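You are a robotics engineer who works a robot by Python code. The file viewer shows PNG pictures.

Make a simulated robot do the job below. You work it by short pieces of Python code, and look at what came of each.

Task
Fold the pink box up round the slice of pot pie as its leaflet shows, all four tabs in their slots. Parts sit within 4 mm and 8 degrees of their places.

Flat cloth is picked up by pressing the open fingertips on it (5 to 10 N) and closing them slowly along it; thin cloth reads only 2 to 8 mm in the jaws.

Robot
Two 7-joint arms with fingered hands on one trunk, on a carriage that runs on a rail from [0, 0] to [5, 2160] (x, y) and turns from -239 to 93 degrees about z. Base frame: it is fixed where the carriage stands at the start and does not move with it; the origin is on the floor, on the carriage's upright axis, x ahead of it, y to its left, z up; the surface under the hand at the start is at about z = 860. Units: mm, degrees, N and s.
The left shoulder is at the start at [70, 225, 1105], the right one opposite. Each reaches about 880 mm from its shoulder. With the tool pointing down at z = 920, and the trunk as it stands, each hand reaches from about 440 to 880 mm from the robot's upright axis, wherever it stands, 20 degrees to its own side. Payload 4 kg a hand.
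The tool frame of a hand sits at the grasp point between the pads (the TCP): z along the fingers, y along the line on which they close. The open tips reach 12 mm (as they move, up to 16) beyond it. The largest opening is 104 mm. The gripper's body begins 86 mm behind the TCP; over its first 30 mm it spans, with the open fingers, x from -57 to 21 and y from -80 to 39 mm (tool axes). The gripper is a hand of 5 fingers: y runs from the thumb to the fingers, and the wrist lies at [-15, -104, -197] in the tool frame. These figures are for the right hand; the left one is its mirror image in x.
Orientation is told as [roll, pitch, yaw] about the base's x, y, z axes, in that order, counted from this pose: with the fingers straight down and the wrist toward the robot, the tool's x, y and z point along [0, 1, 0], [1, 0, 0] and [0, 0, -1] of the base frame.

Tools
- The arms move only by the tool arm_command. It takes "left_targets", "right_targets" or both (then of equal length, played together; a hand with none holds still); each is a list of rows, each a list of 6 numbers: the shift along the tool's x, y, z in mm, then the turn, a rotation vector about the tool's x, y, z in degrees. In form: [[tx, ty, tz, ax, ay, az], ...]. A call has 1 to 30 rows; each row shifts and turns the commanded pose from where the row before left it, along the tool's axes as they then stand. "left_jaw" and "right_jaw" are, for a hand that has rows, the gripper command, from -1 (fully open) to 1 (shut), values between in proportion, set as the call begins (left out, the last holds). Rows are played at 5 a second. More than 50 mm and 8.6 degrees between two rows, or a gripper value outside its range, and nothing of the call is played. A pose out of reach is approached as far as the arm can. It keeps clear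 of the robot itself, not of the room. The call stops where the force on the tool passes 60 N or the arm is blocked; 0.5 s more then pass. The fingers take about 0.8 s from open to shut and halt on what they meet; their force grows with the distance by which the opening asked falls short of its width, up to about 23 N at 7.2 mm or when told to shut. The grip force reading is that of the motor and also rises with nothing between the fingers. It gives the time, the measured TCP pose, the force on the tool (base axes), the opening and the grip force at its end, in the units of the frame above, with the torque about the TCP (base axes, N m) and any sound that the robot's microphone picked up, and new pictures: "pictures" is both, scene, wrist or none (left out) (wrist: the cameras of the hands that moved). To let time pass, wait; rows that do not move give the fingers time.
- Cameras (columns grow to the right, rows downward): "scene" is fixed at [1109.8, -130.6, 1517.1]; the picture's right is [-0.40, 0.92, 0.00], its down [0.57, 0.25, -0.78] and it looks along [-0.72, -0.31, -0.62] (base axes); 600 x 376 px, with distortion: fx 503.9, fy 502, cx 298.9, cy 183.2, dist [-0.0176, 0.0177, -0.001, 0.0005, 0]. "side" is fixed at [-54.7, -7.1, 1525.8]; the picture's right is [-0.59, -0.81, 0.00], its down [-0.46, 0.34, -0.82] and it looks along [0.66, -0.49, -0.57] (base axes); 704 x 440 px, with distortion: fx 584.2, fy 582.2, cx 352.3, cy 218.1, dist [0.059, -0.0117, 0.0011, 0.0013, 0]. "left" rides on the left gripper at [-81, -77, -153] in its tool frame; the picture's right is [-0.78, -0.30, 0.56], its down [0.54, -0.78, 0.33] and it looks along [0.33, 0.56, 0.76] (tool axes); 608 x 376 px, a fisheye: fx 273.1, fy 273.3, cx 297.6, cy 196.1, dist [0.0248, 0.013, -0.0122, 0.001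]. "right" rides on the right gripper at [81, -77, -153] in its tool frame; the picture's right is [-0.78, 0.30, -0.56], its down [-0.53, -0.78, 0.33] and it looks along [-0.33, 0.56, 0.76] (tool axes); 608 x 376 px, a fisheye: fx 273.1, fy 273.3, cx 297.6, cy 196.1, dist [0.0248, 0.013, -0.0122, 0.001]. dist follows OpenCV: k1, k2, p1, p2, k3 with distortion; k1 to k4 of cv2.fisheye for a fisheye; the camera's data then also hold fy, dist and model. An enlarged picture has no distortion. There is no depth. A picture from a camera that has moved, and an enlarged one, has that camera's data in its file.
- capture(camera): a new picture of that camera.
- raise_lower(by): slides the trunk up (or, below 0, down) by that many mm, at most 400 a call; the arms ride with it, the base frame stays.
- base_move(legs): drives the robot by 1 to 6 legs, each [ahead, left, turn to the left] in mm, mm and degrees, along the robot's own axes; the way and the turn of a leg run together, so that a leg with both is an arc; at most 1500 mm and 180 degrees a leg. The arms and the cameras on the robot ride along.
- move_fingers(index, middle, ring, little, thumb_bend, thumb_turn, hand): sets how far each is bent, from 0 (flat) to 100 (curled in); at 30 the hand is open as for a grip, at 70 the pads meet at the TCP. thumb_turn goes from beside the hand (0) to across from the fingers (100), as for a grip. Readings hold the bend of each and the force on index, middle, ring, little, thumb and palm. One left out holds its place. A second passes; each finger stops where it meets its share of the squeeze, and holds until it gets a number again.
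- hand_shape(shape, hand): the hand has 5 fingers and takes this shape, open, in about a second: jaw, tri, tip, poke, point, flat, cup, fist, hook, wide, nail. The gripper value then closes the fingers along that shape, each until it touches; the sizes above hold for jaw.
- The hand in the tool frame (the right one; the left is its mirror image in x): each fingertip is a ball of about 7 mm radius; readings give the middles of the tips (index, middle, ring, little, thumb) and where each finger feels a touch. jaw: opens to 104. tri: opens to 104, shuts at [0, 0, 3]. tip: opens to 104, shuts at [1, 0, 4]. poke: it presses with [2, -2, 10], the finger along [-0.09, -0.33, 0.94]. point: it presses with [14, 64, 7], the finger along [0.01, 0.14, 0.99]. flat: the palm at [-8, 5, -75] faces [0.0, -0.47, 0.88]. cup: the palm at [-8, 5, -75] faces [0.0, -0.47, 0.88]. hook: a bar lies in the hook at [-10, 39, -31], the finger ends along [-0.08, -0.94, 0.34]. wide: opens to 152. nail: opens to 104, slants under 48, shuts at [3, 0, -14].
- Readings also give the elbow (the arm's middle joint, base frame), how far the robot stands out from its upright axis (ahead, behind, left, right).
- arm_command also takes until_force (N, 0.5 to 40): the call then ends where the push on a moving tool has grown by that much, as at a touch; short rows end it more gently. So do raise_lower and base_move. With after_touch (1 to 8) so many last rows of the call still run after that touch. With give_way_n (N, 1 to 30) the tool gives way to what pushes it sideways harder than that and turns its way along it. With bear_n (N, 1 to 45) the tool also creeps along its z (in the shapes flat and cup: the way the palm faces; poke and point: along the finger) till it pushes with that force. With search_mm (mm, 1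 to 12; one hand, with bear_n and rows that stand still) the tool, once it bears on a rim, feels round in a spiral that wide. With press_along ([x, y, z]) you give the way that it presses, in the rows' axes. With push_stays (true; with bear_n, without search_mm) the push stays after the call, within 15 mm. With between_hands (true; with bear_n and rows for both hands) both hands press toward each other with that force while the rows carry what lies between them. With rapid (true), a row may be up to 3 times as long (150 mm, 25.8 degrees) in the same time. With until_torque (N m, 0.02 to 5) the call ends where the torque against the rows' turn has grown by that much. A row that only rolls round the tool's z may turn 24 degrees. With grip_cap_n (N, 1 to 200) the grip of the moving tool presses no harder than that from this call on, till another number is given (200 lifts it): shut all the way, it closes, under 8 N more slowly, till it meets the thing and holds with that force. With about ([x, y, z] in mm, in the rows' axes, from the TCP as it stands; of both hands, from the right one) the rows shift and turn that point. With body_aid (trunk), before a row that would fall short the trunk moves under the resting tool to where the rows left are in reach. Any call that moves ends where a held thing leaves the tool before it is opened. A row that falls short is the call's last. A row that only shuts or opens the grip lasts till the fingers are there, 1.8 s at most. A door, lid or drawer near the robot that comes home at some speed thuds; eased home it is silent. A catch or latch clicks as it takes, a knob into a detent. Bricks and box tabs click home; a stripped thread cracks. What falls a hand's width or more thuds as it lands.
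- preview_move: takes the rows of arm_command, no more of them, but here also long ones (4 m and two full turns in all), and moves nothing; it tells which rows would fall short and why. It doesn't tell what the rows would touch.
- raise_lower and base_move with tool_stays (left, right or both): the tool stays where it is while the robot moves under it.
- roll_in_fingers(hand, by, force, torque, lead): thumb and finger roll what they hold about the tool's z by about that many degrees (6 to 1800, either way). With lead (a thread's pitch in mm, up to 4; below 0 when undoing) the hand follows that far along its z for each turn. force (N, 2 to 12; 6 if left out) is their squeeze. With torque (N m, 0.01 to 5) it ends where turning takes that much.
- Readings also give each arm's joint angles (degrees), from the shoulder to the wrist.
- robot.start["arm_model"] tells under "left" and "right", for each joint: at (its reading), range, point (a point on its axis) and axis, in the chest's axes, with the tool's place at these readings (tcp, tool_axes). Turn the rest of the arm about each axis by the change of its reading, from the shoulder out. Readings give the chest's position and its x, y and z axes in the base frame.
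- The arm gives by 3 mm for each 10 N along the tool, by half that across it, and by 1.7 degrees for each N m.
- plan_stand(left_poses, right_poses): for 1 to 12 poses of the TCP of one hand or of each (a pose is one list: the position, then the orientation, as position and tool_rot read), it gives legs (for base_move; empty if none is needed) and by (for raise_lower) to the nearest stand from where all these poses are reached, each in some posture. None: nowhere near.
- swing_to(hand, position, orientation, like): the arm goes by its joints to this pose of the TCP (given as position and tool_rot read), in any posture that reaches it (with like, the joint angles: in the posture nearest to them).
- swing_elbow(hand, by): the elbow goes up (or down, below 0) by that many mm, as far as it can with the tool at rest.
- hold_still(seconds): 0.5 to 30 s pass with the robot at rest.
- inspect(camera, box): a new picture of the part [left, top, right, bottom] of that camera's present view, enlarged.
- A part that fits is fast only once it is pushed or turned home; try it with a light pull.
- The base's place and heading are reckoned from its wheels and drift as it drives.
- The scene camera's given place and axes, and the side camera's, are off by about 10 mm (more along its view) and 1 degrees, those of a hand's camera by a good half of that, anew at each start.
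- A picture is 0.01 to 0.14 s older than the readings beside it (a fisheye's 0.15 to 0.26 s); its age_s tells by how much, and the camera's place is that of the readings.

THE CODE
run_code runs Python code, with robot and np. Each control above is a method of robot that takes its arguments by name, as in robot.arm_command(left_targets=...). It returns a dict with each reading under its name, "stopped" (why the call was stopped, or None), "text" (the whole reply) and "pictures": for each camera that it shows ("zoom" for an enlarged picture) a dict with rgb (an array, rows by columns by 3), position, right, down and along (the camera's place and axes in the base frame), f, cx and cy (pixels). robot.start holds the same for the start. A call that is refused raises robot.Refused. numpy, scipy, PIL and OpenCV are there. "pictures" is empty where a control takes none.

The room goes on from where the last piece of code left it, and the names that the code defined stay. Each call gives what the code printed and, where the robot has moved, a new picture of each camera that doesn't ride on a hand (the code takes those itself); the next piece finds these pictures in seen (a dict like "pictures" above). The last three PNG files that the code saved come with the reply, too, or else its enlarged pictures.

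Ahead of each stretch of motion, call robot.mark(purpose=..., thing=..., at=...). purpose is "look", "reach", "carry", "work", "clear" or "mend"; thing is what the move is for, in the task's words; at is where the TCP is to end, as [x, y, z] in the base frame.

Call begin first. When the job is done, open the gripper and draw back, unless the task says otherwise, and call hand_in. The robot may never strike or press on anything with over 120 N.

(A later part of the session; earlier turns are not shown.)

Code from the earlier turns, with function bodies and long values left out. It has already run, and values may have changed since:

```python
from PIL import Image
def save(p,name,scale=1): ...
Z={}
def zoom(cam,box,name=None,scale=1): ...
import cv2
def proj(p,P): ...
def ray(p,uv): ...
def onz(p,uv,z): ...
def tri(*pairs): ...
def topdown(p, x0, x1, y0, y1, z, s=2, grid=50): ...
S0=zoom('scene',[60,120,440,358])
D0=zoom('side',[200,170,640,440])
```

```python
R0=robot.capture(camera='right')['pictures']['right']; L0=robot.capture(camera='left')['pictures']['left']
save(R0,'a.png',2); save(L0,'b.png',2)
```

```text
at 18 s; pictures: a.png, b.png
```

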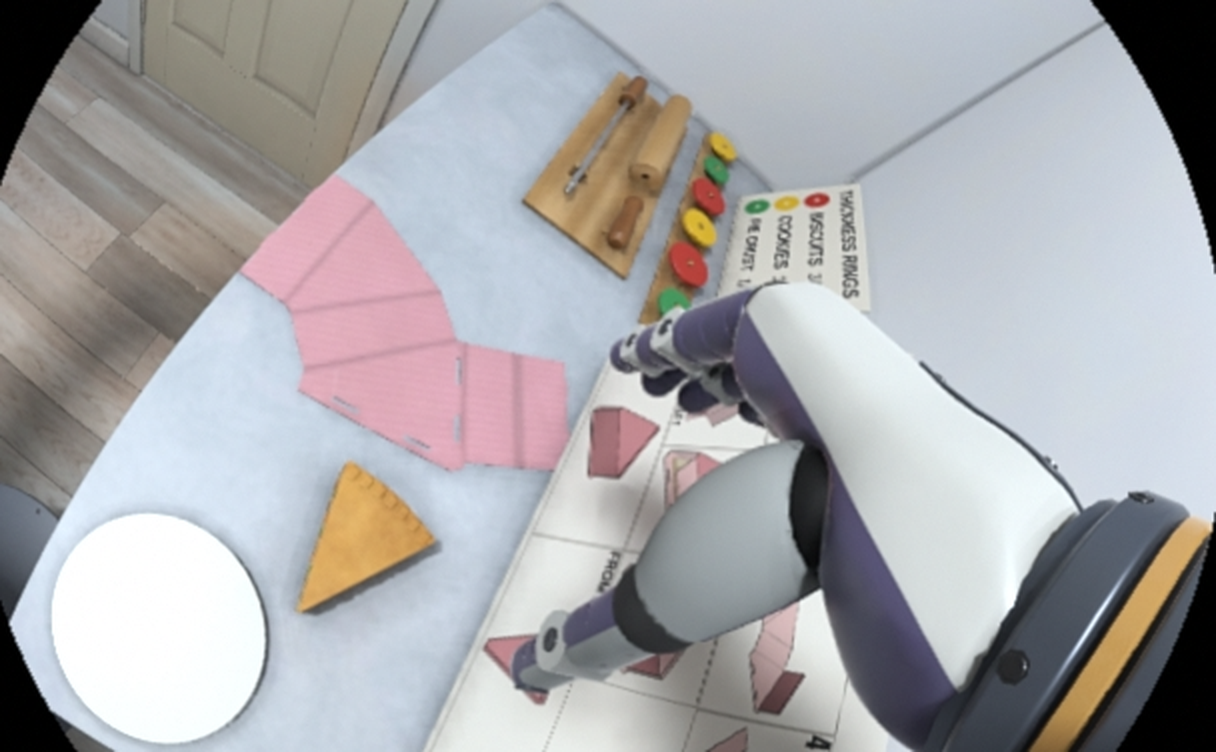

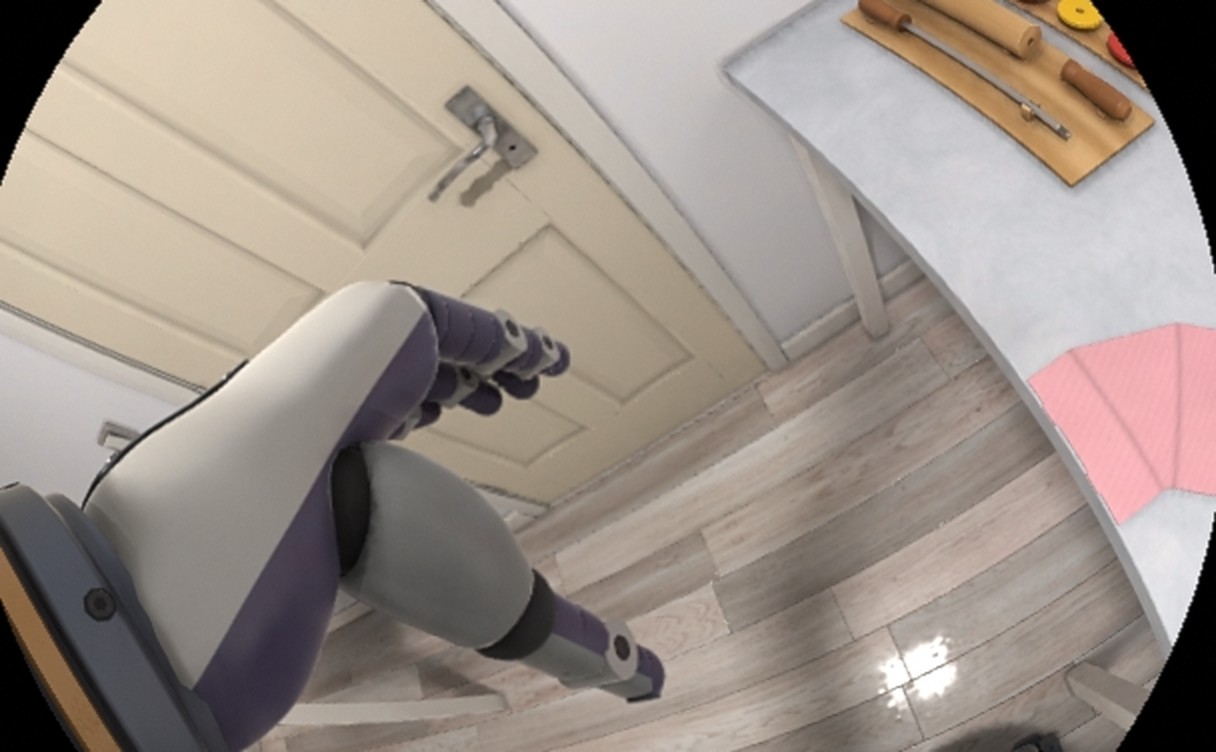

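```python
RZ1=zoom('right',[110,80,300,245],'a.png',2)
RZ2=zoom('right',[190,150,300,245],'b.png',2)
LZ1=zoom('left',[490,150,608,270],'c.png',2)
for p in (RZ1,RZ2,LZ1): print({a:(b if a!='rgb' else b.shape) for a,b in p.items()})
```

```text
{'position': array([ 315.6, -404.4, 1286.8]), 'right': array([ 0.296 , -0.7761,  0.5568]), 'down': array([-0.7762, -0.5351, -0.3332]), 'along': array([ 0.5566, -0.3335, -0.7609]), 'f': 696.1, 'cx': 601.4, 'cy': 415.9, 'age_s': 0.231, 'rgb': (608, 608, 3)}
{'position': array([ 315.6, -404.4, 1286.8]), 'right': array([ 0.2961, -0.7761,  0.5568]), 'down': array([-0.7762, -0.5351, -0.3332]), 'along': array([ 0.5566, -0.3335, -0.7609]), 'f': 1423.7, 'cx': 595.3, 'cy': 295.9, 'age_s': 0.251, 'rgb': (608, 608, 3)}
{'position': array([ 548.6, -100.4, 1334.9]), 'right': array([-0.2953, -0.7767, -0.5564]), 'down': array([-0.7781,  0.5335, -0.3316]), 'along': array([ 0.5543,  0.335 , -0.7618]), 'f': 248.7, 'cx': 74.5, 'cy': 74.5, 'age_s': 0.208, 'rgb': (608, 608, 3)}
at 22 s; pictures: a.png, b.png, c.png
```

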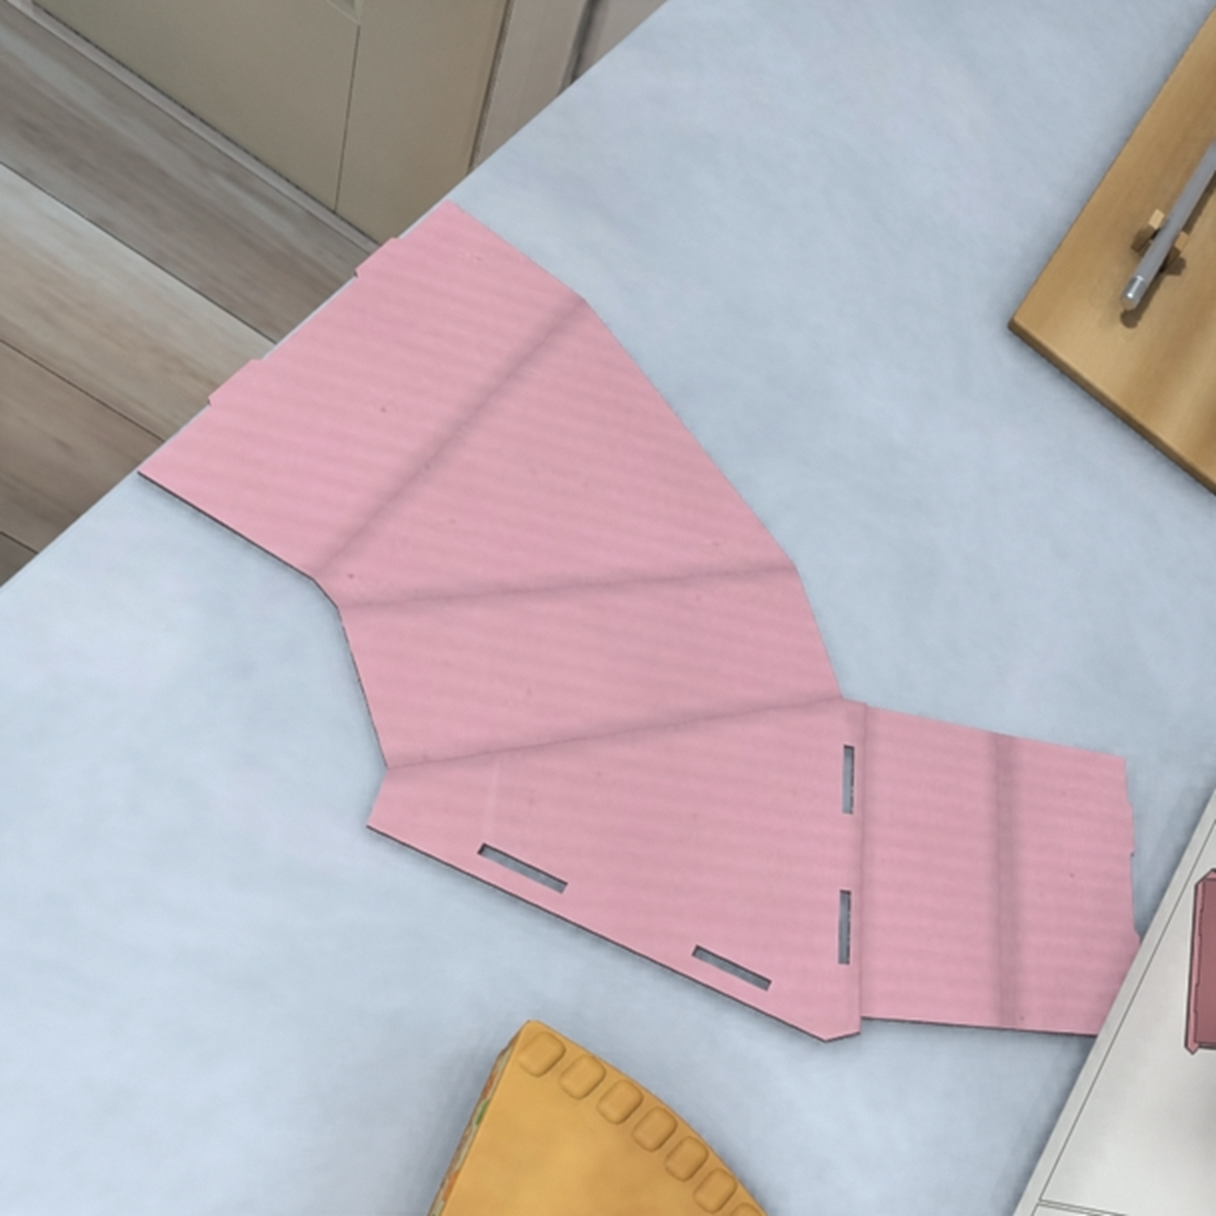

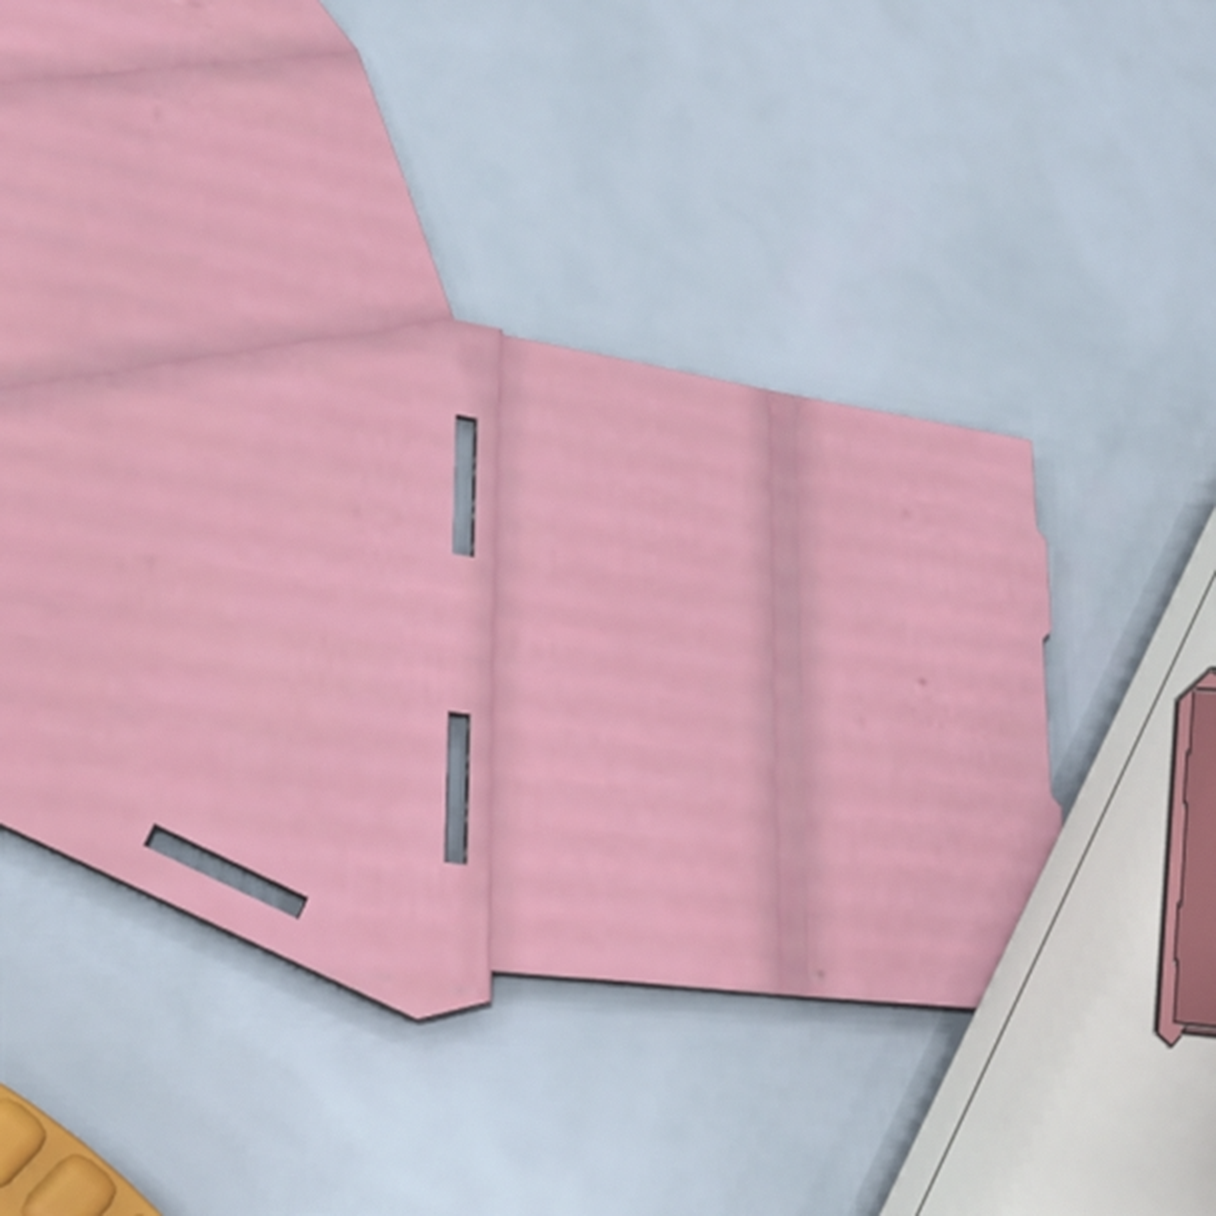

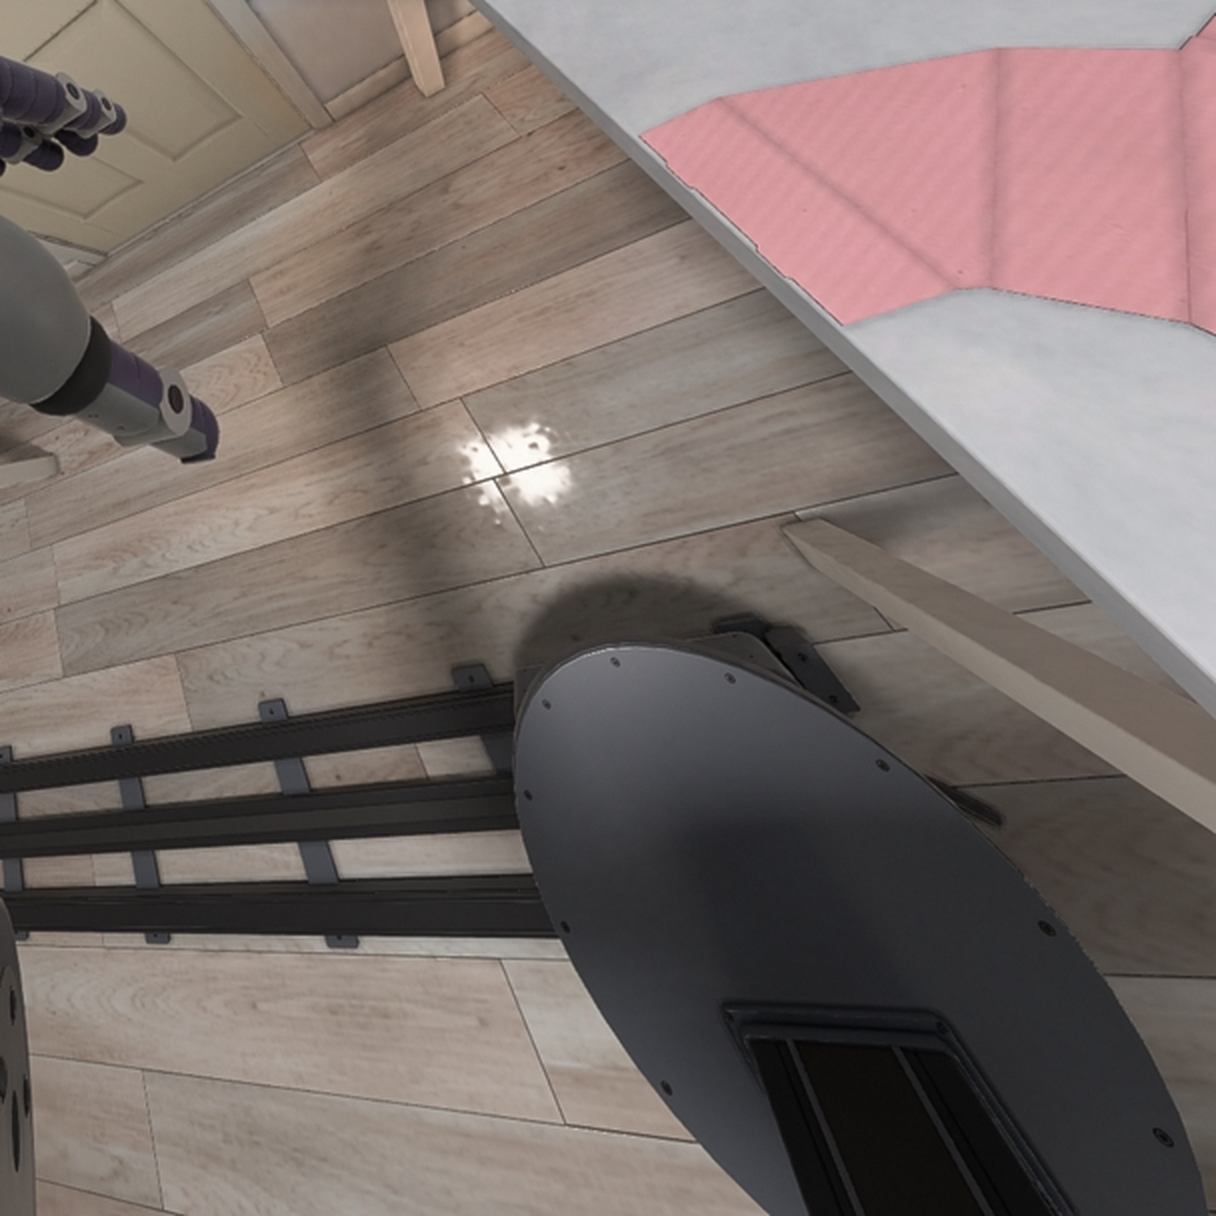

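```python
SF=zoom('scene',[215,40,315,102],'a.png',2)
DF=zoom('side',[395,140,512,213+5],'b.png',2)
RF=zoom('right',[295,155,375,215],'c.png',2)
```

```text
at 25 s; pictures: a.png, b.png, c.png
```

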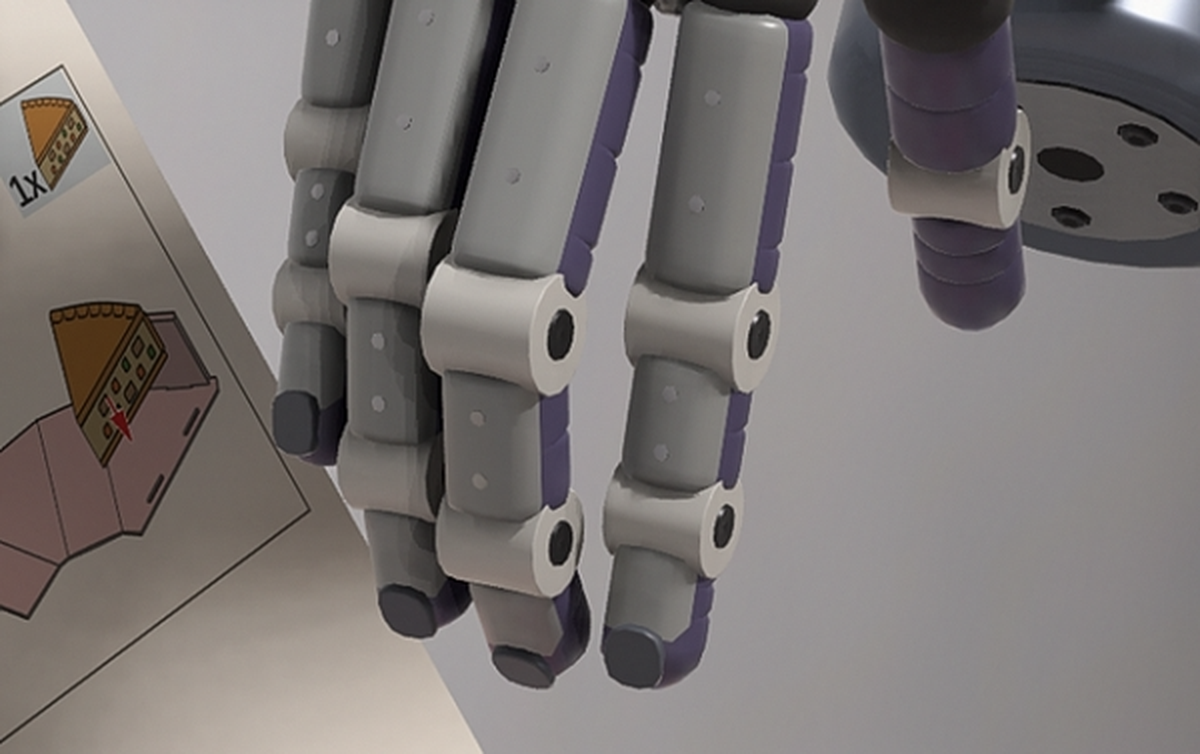

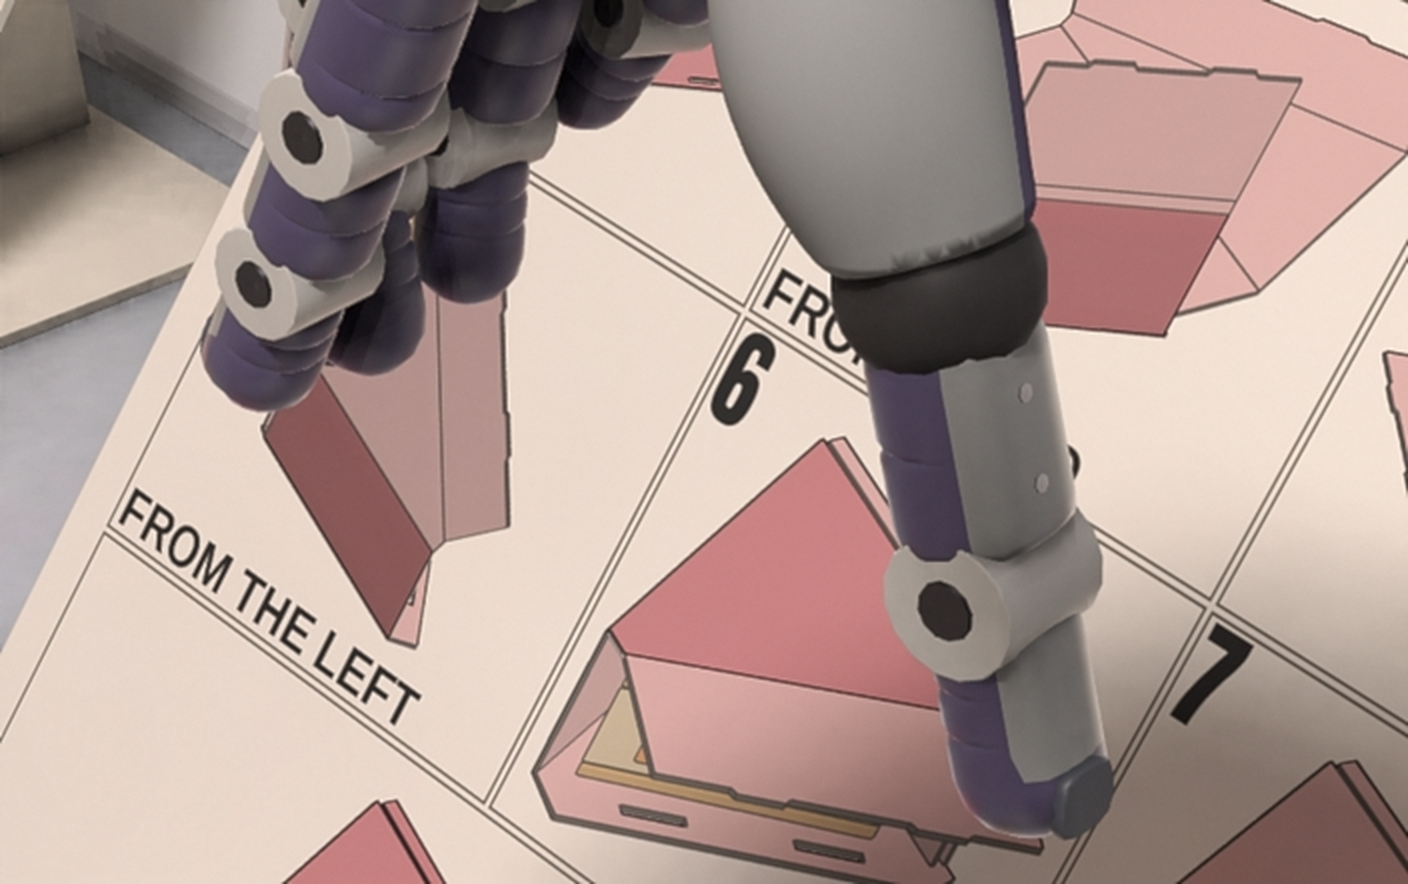

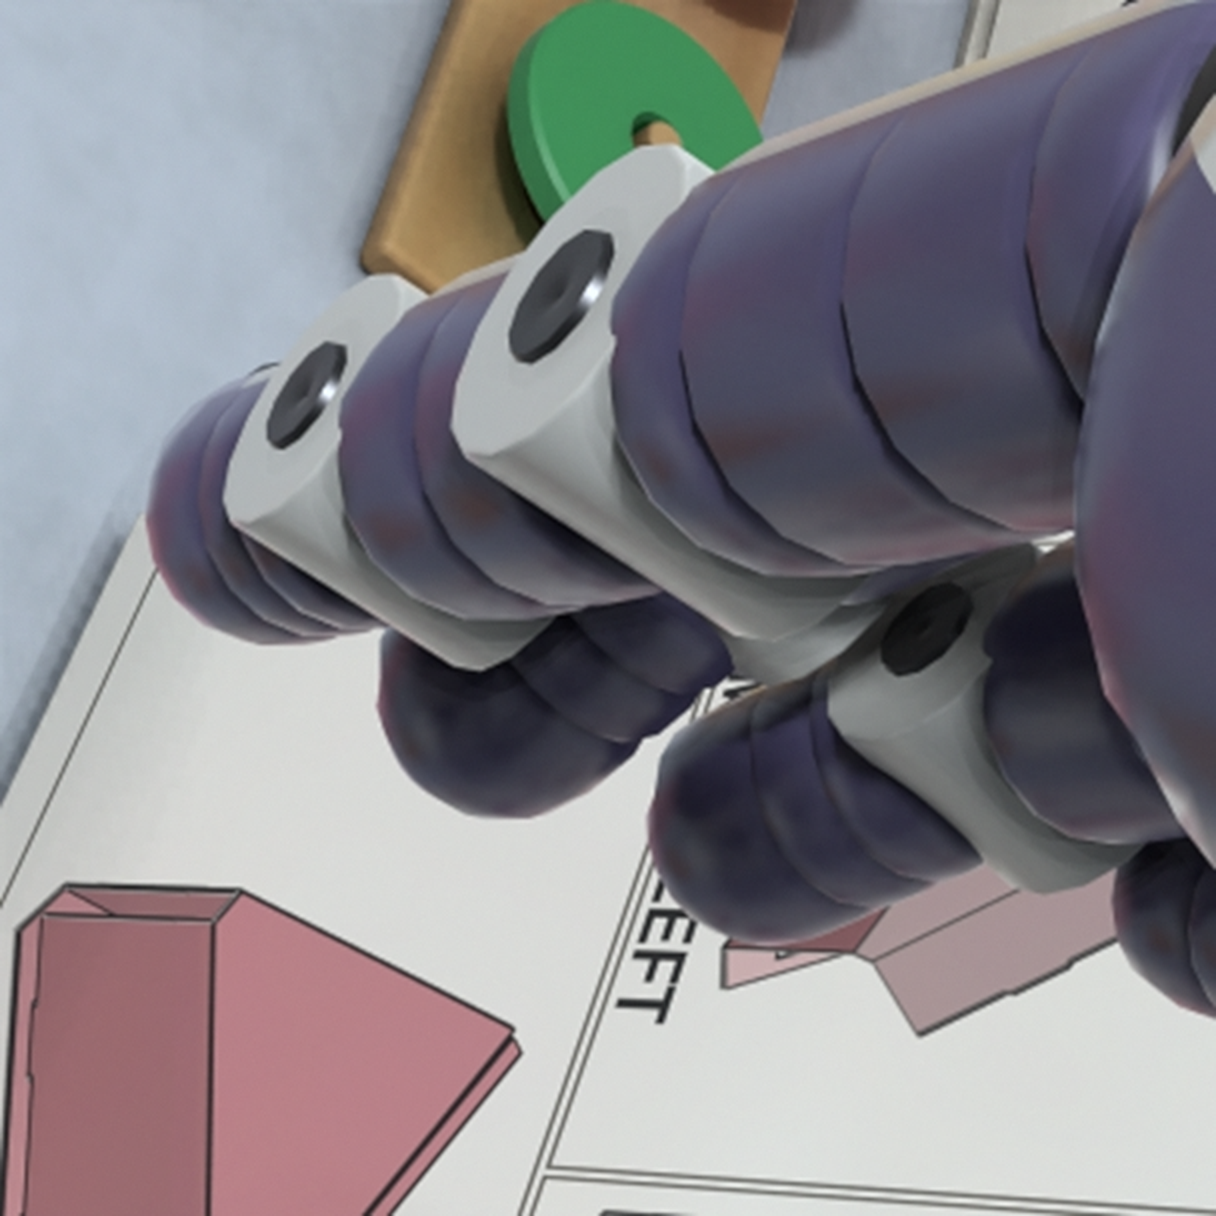

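```python
from scipy.spatial.transform import Rotation as Rot
from scipy.optimize import least_squares
SB=zoom('scene',[190,213,290,275]); SC=zoom('scene',[250,213,350,275]); SD=Z['d.png']; DFz=Z['f.png']; DC=zoom('side',[210,230,460,390])
R_DOWN=np.array([[0,1,0],[1,0,0],[0,0,-1]],float).T
def rpy2R(r): return Rot.from_euler('xyz',r,degrees=True).as_matrix()@R_DOWN
def R2rpy(R): return Rot.from_matrix(R@R_DOWN.T).as_euler('xyz',degrees=True)
def pose(r,h): return np.array(r[h+'_position'],float), rpy2R(r[h+'_tool_rot'])
def tips(r,h):
    p,R=pose(r,h); return p+np.array(r[h+'_fingertips'])@R.T
h2=lambda u,v:((u+.5)/2-.5,(v+.5)/2-.5)
obs=[]
def add(cam,p,d,s=2):
    for k,(u,v) in d.items(): obs.append((cam,p,k,h2(u,v) if s==2 else (u,v)))
add('scene',SB,dict(A1=(68,684),B1=(790,668),B2=(848,669),B4=(884,99),B3=(812,118),S1=(835.7,514.7),S2=(845,266.7),S3=(1072,181.5)))
add('scene',SC,dict(S4=(747,276),B5=(1008,302),B6=(1001,386),W2=(1152,607)))
add('scene',SD,dict(W1=(167,298),L1=(601,652),F1=(865,744),F2=(1104,177),L2=(868,100)))
add('right',RZ1,dict(F1=(449,201),L1=(585,299),W1=(797,567),B2=(843,698),B1=(867,703),A1=(1125,757),B3=(860,1032),B4=(826,1039),B5=(367,825),B6=(388,767),W2=(340,606),L2=(316,578),F2=(138,471),S1=(848.5,779),S2=(844.5,927),S3=(732,968),S4=(523,868)))
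add('side',DFz,dict(A1=(617,87),B1=(293,478),B2=(265,511),B3=(1026,721),B4=(1018,777),S1=(457,561),S2=(786.5,671)))
add('side',DC,dict(F1=(43,202),L1=(116,166),W1=(292,135),B5=(366,316),B6=(341,303),S3=(490,220),S4=(408,273)),1)
add('left',LZ1,dict(F1=(640,136),L1=(718,97),W1=(998,47),B2=(1180,48),F2=(843,325),L2=(960,289),W2=(991,288),B6=(1190,322)))
T=tips(robot.start,'right'); TL=tips(robot.start,'left')
for nm,p in (('SF',SF),('DF',DF),('RF',RF)): print(nm,(proj(p,T)*2+.5).round(0).tolist(), 'r',(7*2*p['f']/((T-p['position'])@p['along'])).round(0))
print('LZ1',(proj(LZ1,TL)*2+.5).round(0).tolist())
RT=zoom('right',[245,295,305,360],'a.png',1); LT=zoom('left',[290,295,350,360],'b.png',1); LI=zoom('left',[215,150,295,215],'c.png',1)
print('RT',proj(RT,T).round(0).tolist(),(7*RT['f']/((T-RT['position'])@RT['along'])).round(0)); print('LT',proj(LT,TL).round(0).tolist()); print('LI',proj(LI,TL).round(0).tolist())
```

```text
SF [[567.0, 562.0], [454.0, 545.0], [348.0, 496.0], [245.0, 343.0], [882.0, 213.0]] r [51. 51. 51. 51. 46.]
DF [[240.0, 309.0], [338.0, 266.0], [451.0, 206.0], [563.0, 34.0], [999.0, 724.0]] r [58. 58. 57. 58. 65.]
RF [[251.0, 550.0], [479.0, 701.0], [730.0, 860.0], [1170.0, 912.0], [-430.0, 2886.0]] r [128. 124. 123. 129. 180.]
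LZ1 [[119.0, 120.0], [93.0, 141.0], [59.0, 156.0], [5.0, 165.0], [204.0, 409.0]]
RT [[595.0, -858.0], [707.0, -784.0], [831.0, -705.0], [1047.0, -680.0], [260.0, 291.0]] [63. 61. 60. 63. 89.]
LT [[-3.0, -863.0], [-107.0, -781.0], [-241.0, -721.0], [-458.0, -684.0], [335.0, 288.0]]
LI [[506.0, 291.0], [401.0, 373.0], [266.0, 434.0], [47.0, 471.0], [846.0, 1451.0]]
at 28 s; pictures: a.png, b.png, c.png
```

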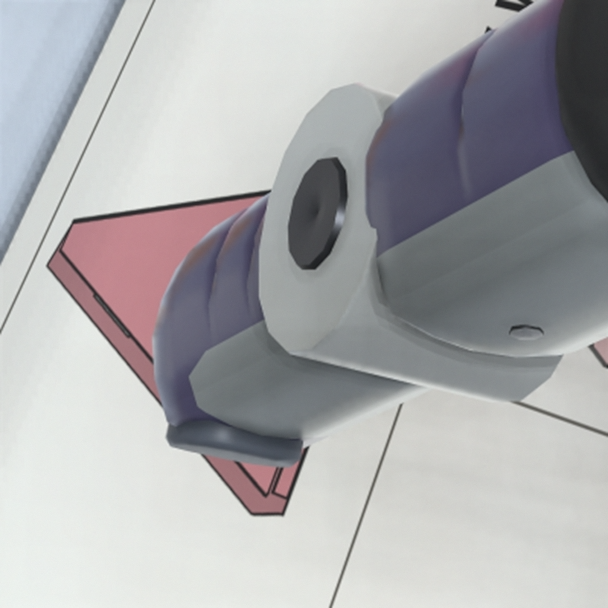

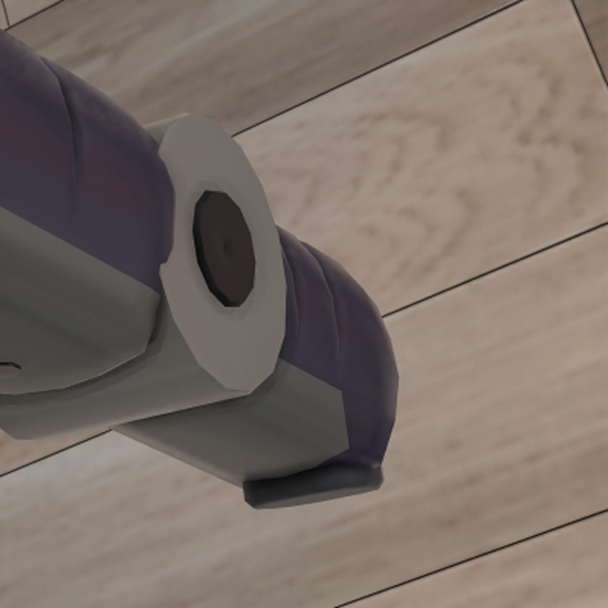

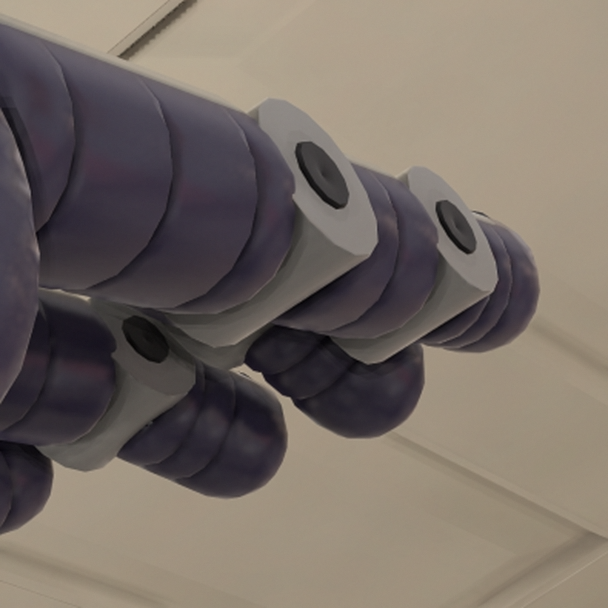

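```python
known={}
for i,n in enumerate('imrlt'): known['R'+n]=T[i]; known['L'+n]=TL[i]
fobs=[]
def addf(cam,p,d,s=2):
    for k,(u,v) in d.items(): fobs.append((cam,p,k,h2(u,v) if s==2 else (u,v)))
addf('scene',SF,dict(Ri=(655,637),Rt=(971,277)))
addf('side',DF,dict(Ri=(263,350),Rm=(368,318),Rr=(472,250),Rt=(1018,770)))
addf('right',RF,dict(Ri=(280,510),Rm=(505,695),Rr=(775,820)))
addf('right',RT,dict(Rt=(255,335)),1); addf('left',LT,dict(Lt=(295,368)),1); addf('left',LI,dict(Li=(472,283),Lm=(362,375),Lr=(225,435)),1)
cams=['scene','side','right','left']
def corr(p,c):
    # c: rotvec (deg) and shift (mm), both in the camera's own axes
    A=np.stack([p['right'],p['down'],p['along']],1); A=Rot.from_matrix(A).as_matrix()
    B=A@Rot.from_rotvec(c[:3],degrees=True).as_matrix()
    q=dict(p); q['right'],q['down'],q['along']=B[:,0],B[:,1],B[:,2]; q['position']=np.array(p['position'])+A@c[3:]
    return q
names=sorted({o[2] for o in obs})
X0=np.array([onz([o for o in obs if o[2]==n and o[0]=='right'][0][1],[o for o in obs if o[2]==n and o[0]=='right'][0][3],863) for n in names])
def res(x,zs=1.0,zp=5):
    C=x[:24].reshape(4,6); X=x[25:].reshape(-1,3); z0=x[24]; r=[]
    for cam,p,k,uv in obs:
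        q=corr(p,C[cams.index(cam)]); P=X[names.index(k)]
        r+=list((proj(q,P)[0]-uv)*((P-q['position'])@q['along'])/p['f']/0.4)
    for cam,p,k,uv in fobs:
        q=corr(p,C[cams.index(cam)]); P=known[k]
        r+=list((proj(q,P)[0]-uv)*((P-q['position'])@q['along'])/p['f']/0.9)
    for i in range(4):
        s=1 if i<2 else 0.6
        r+=list(C[i,:3]/(0.7*s))+list(C[i,3:]/(np.array([6,6,10])*s))
    r+=list((X[:,2]-z0)/zs)+[(z0-863)/zp]
    return np.array(r)
sol=least_squares(res,np.r_[np.zeros(24),863,X0.ravel()])
CC=dict(zip(cams,sol.x[:24].reshape(4,6))); print({k:v.round(2) for k,v in CC.items()}, sol.x[24], sol.cost, len(sol.fun))
PT=dict(zip(names,sol.x[25:].reshape(-1,3)))
cov=np.linalg.inv(sol.jac.T@sol.jac); sd=np.sqrt(np.diag(cov)); print('sd z0',sd[24],'sd pt',sd[25:28])
for n in names: print(n,PT[n].round(1))
print(sol.fun[2*len(obs):2*len(obs)+2*len(fobs)].round(1))
```

```text
{'scene': array([ 0.34, -0.79,  0.31, -2.42, -7.99, 16.86]), 'side': array([ 0.12, -0.17,  0.77, -1.29, -4.92, -2.03]), 'right': array([-0.24,  0.01, -0.37, -0.9 ,  0.35,  8.5 ]), 'left': array([-0.33, -0.2 , -0.38,  3.64, -1.62,  9.34])} 863.1401954117758 36.71121410857549 182
sd z0 1.2822695796629973 sd pt [0.97657476 1.14768987 1.36205808]
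A1 [ 629.7 -548.3  863.5]
B1 [ 585.7 -454.5  862.8]
B2 [ 582.3 -447.   862.7]
B3 [ 481.6 -504.7  863.3]
B4 [ 473.6 -496.1  863.7]
B5 [ 463.1 -357.1  863.2]
B6 [ 480.3 -351.9  862.8]
F1 [ 656.6 -258.   862.8]
F2 [ 518.1 -257.7  862.5]
L1 [ 657.2 -306.5  863.3]
L2 [ 517.7 -306.3  863.1]
S1 [ 556.4 -462.1  863. ]
S2 [ 509.6 -484.6  863.3]
S3 [ 479.3 -460.1  863.8]
S4 [ 474.3 -395.5  863.7]
W1 [ 616.3 -410.3  862.6]
W2 [ 514.2 -315.4  863.1]
[-0.1  0.1  0.1 -0.  -0.2  0.8 -1.3 -0.9 -0.2 -0.1  0.9 -0.7 -0.2  0.5
  0.5 -1.1 -0.2  1.5 -0.2 -0.1  0.3 -0.4  0.2  0.6  0.3 -0.2 -0.1  0.1]
at 28 s; pictures: none, as the robot has not moved
```

```python
def cz(cam,box,name=None,scale=1):
    p=corr(zoom(cam,box,name,scale),CC[cam]); return p
P1=cz('scene',[75,222,175,284],'a.png',2)
P2=cz('side',[520,295,637,368],'b.png',2)
RZ1c=corr(RZ1,CC['right'])
im=topdown(RZ1c,440,680,-610,-240,863,4,grid=20)
Image.fromarray(im).save('c.png')
```

```text
at 30 s; pictures: a.png, b.png, c.png
```

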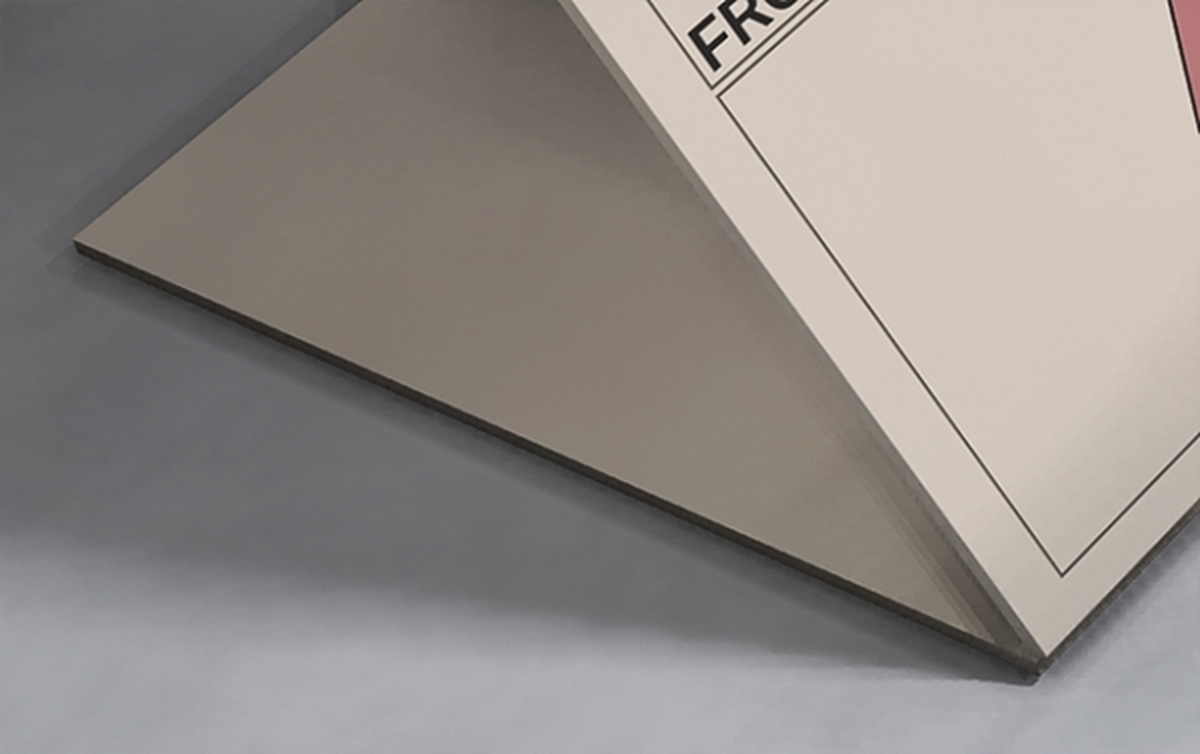

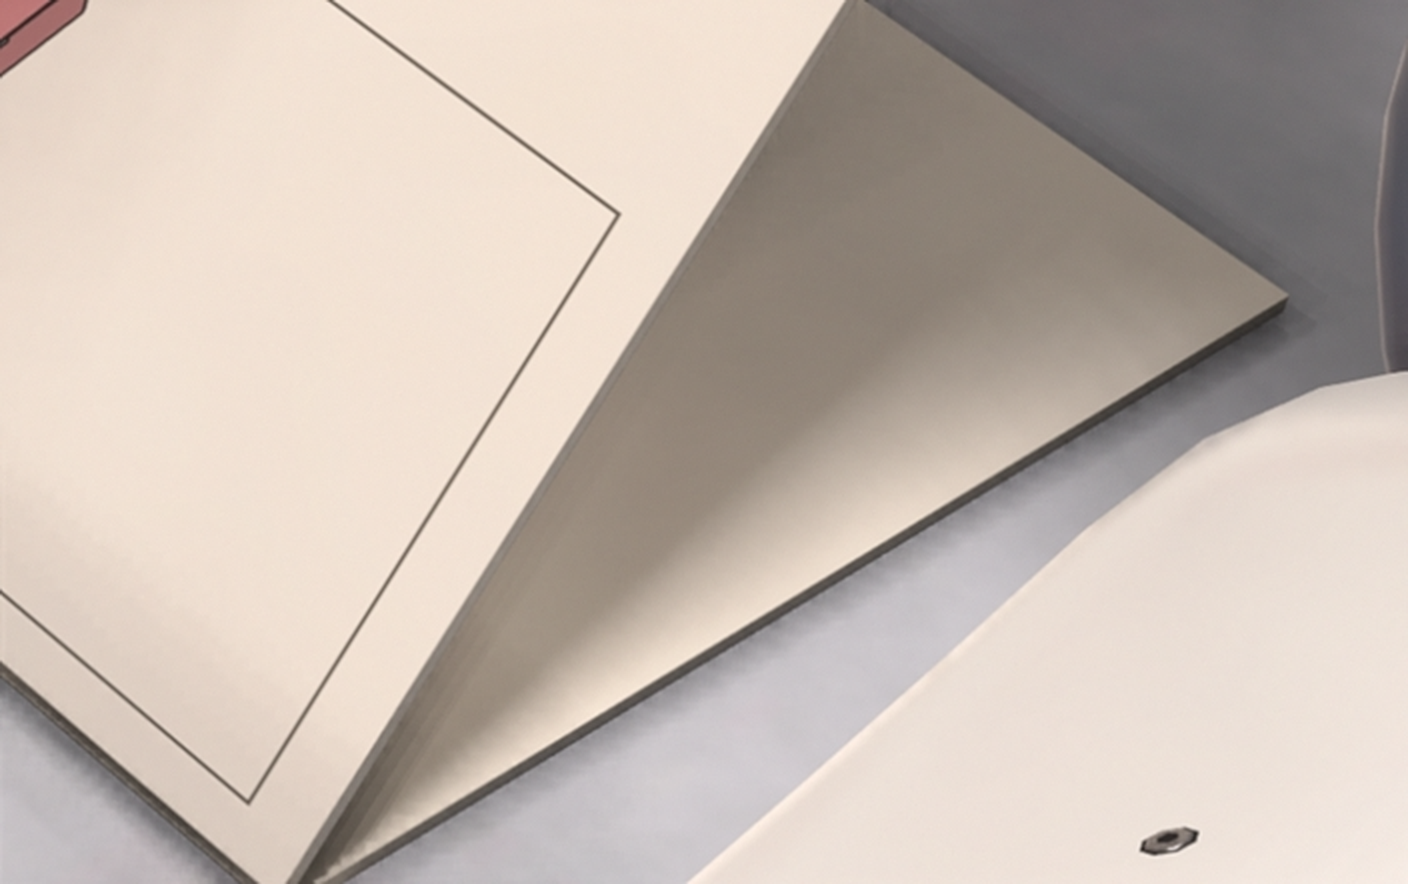

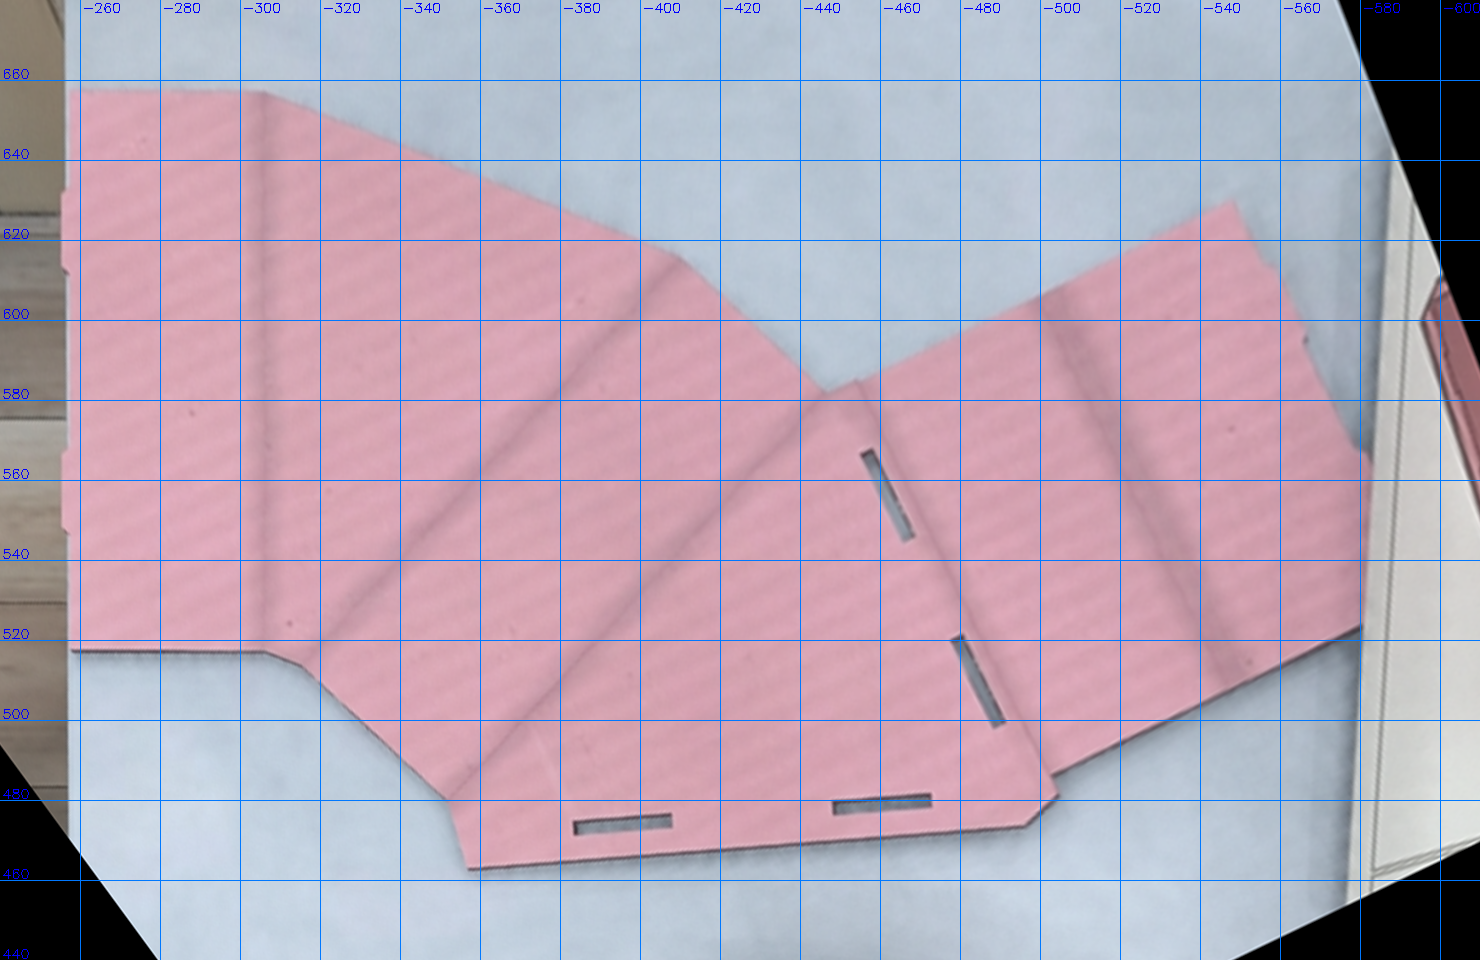

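```python
PS=cz('scene',[255,160,355,222]); PD=cz('side',[360,305,477,382],'a.png',2); PR=cz('right',[140,222,228,312],'b.png',2)
LS=cz('scene',[40,20,300,290],'c.png',2)
```

```text
at 34 s; pictures: a.png, b.png, c.png
```

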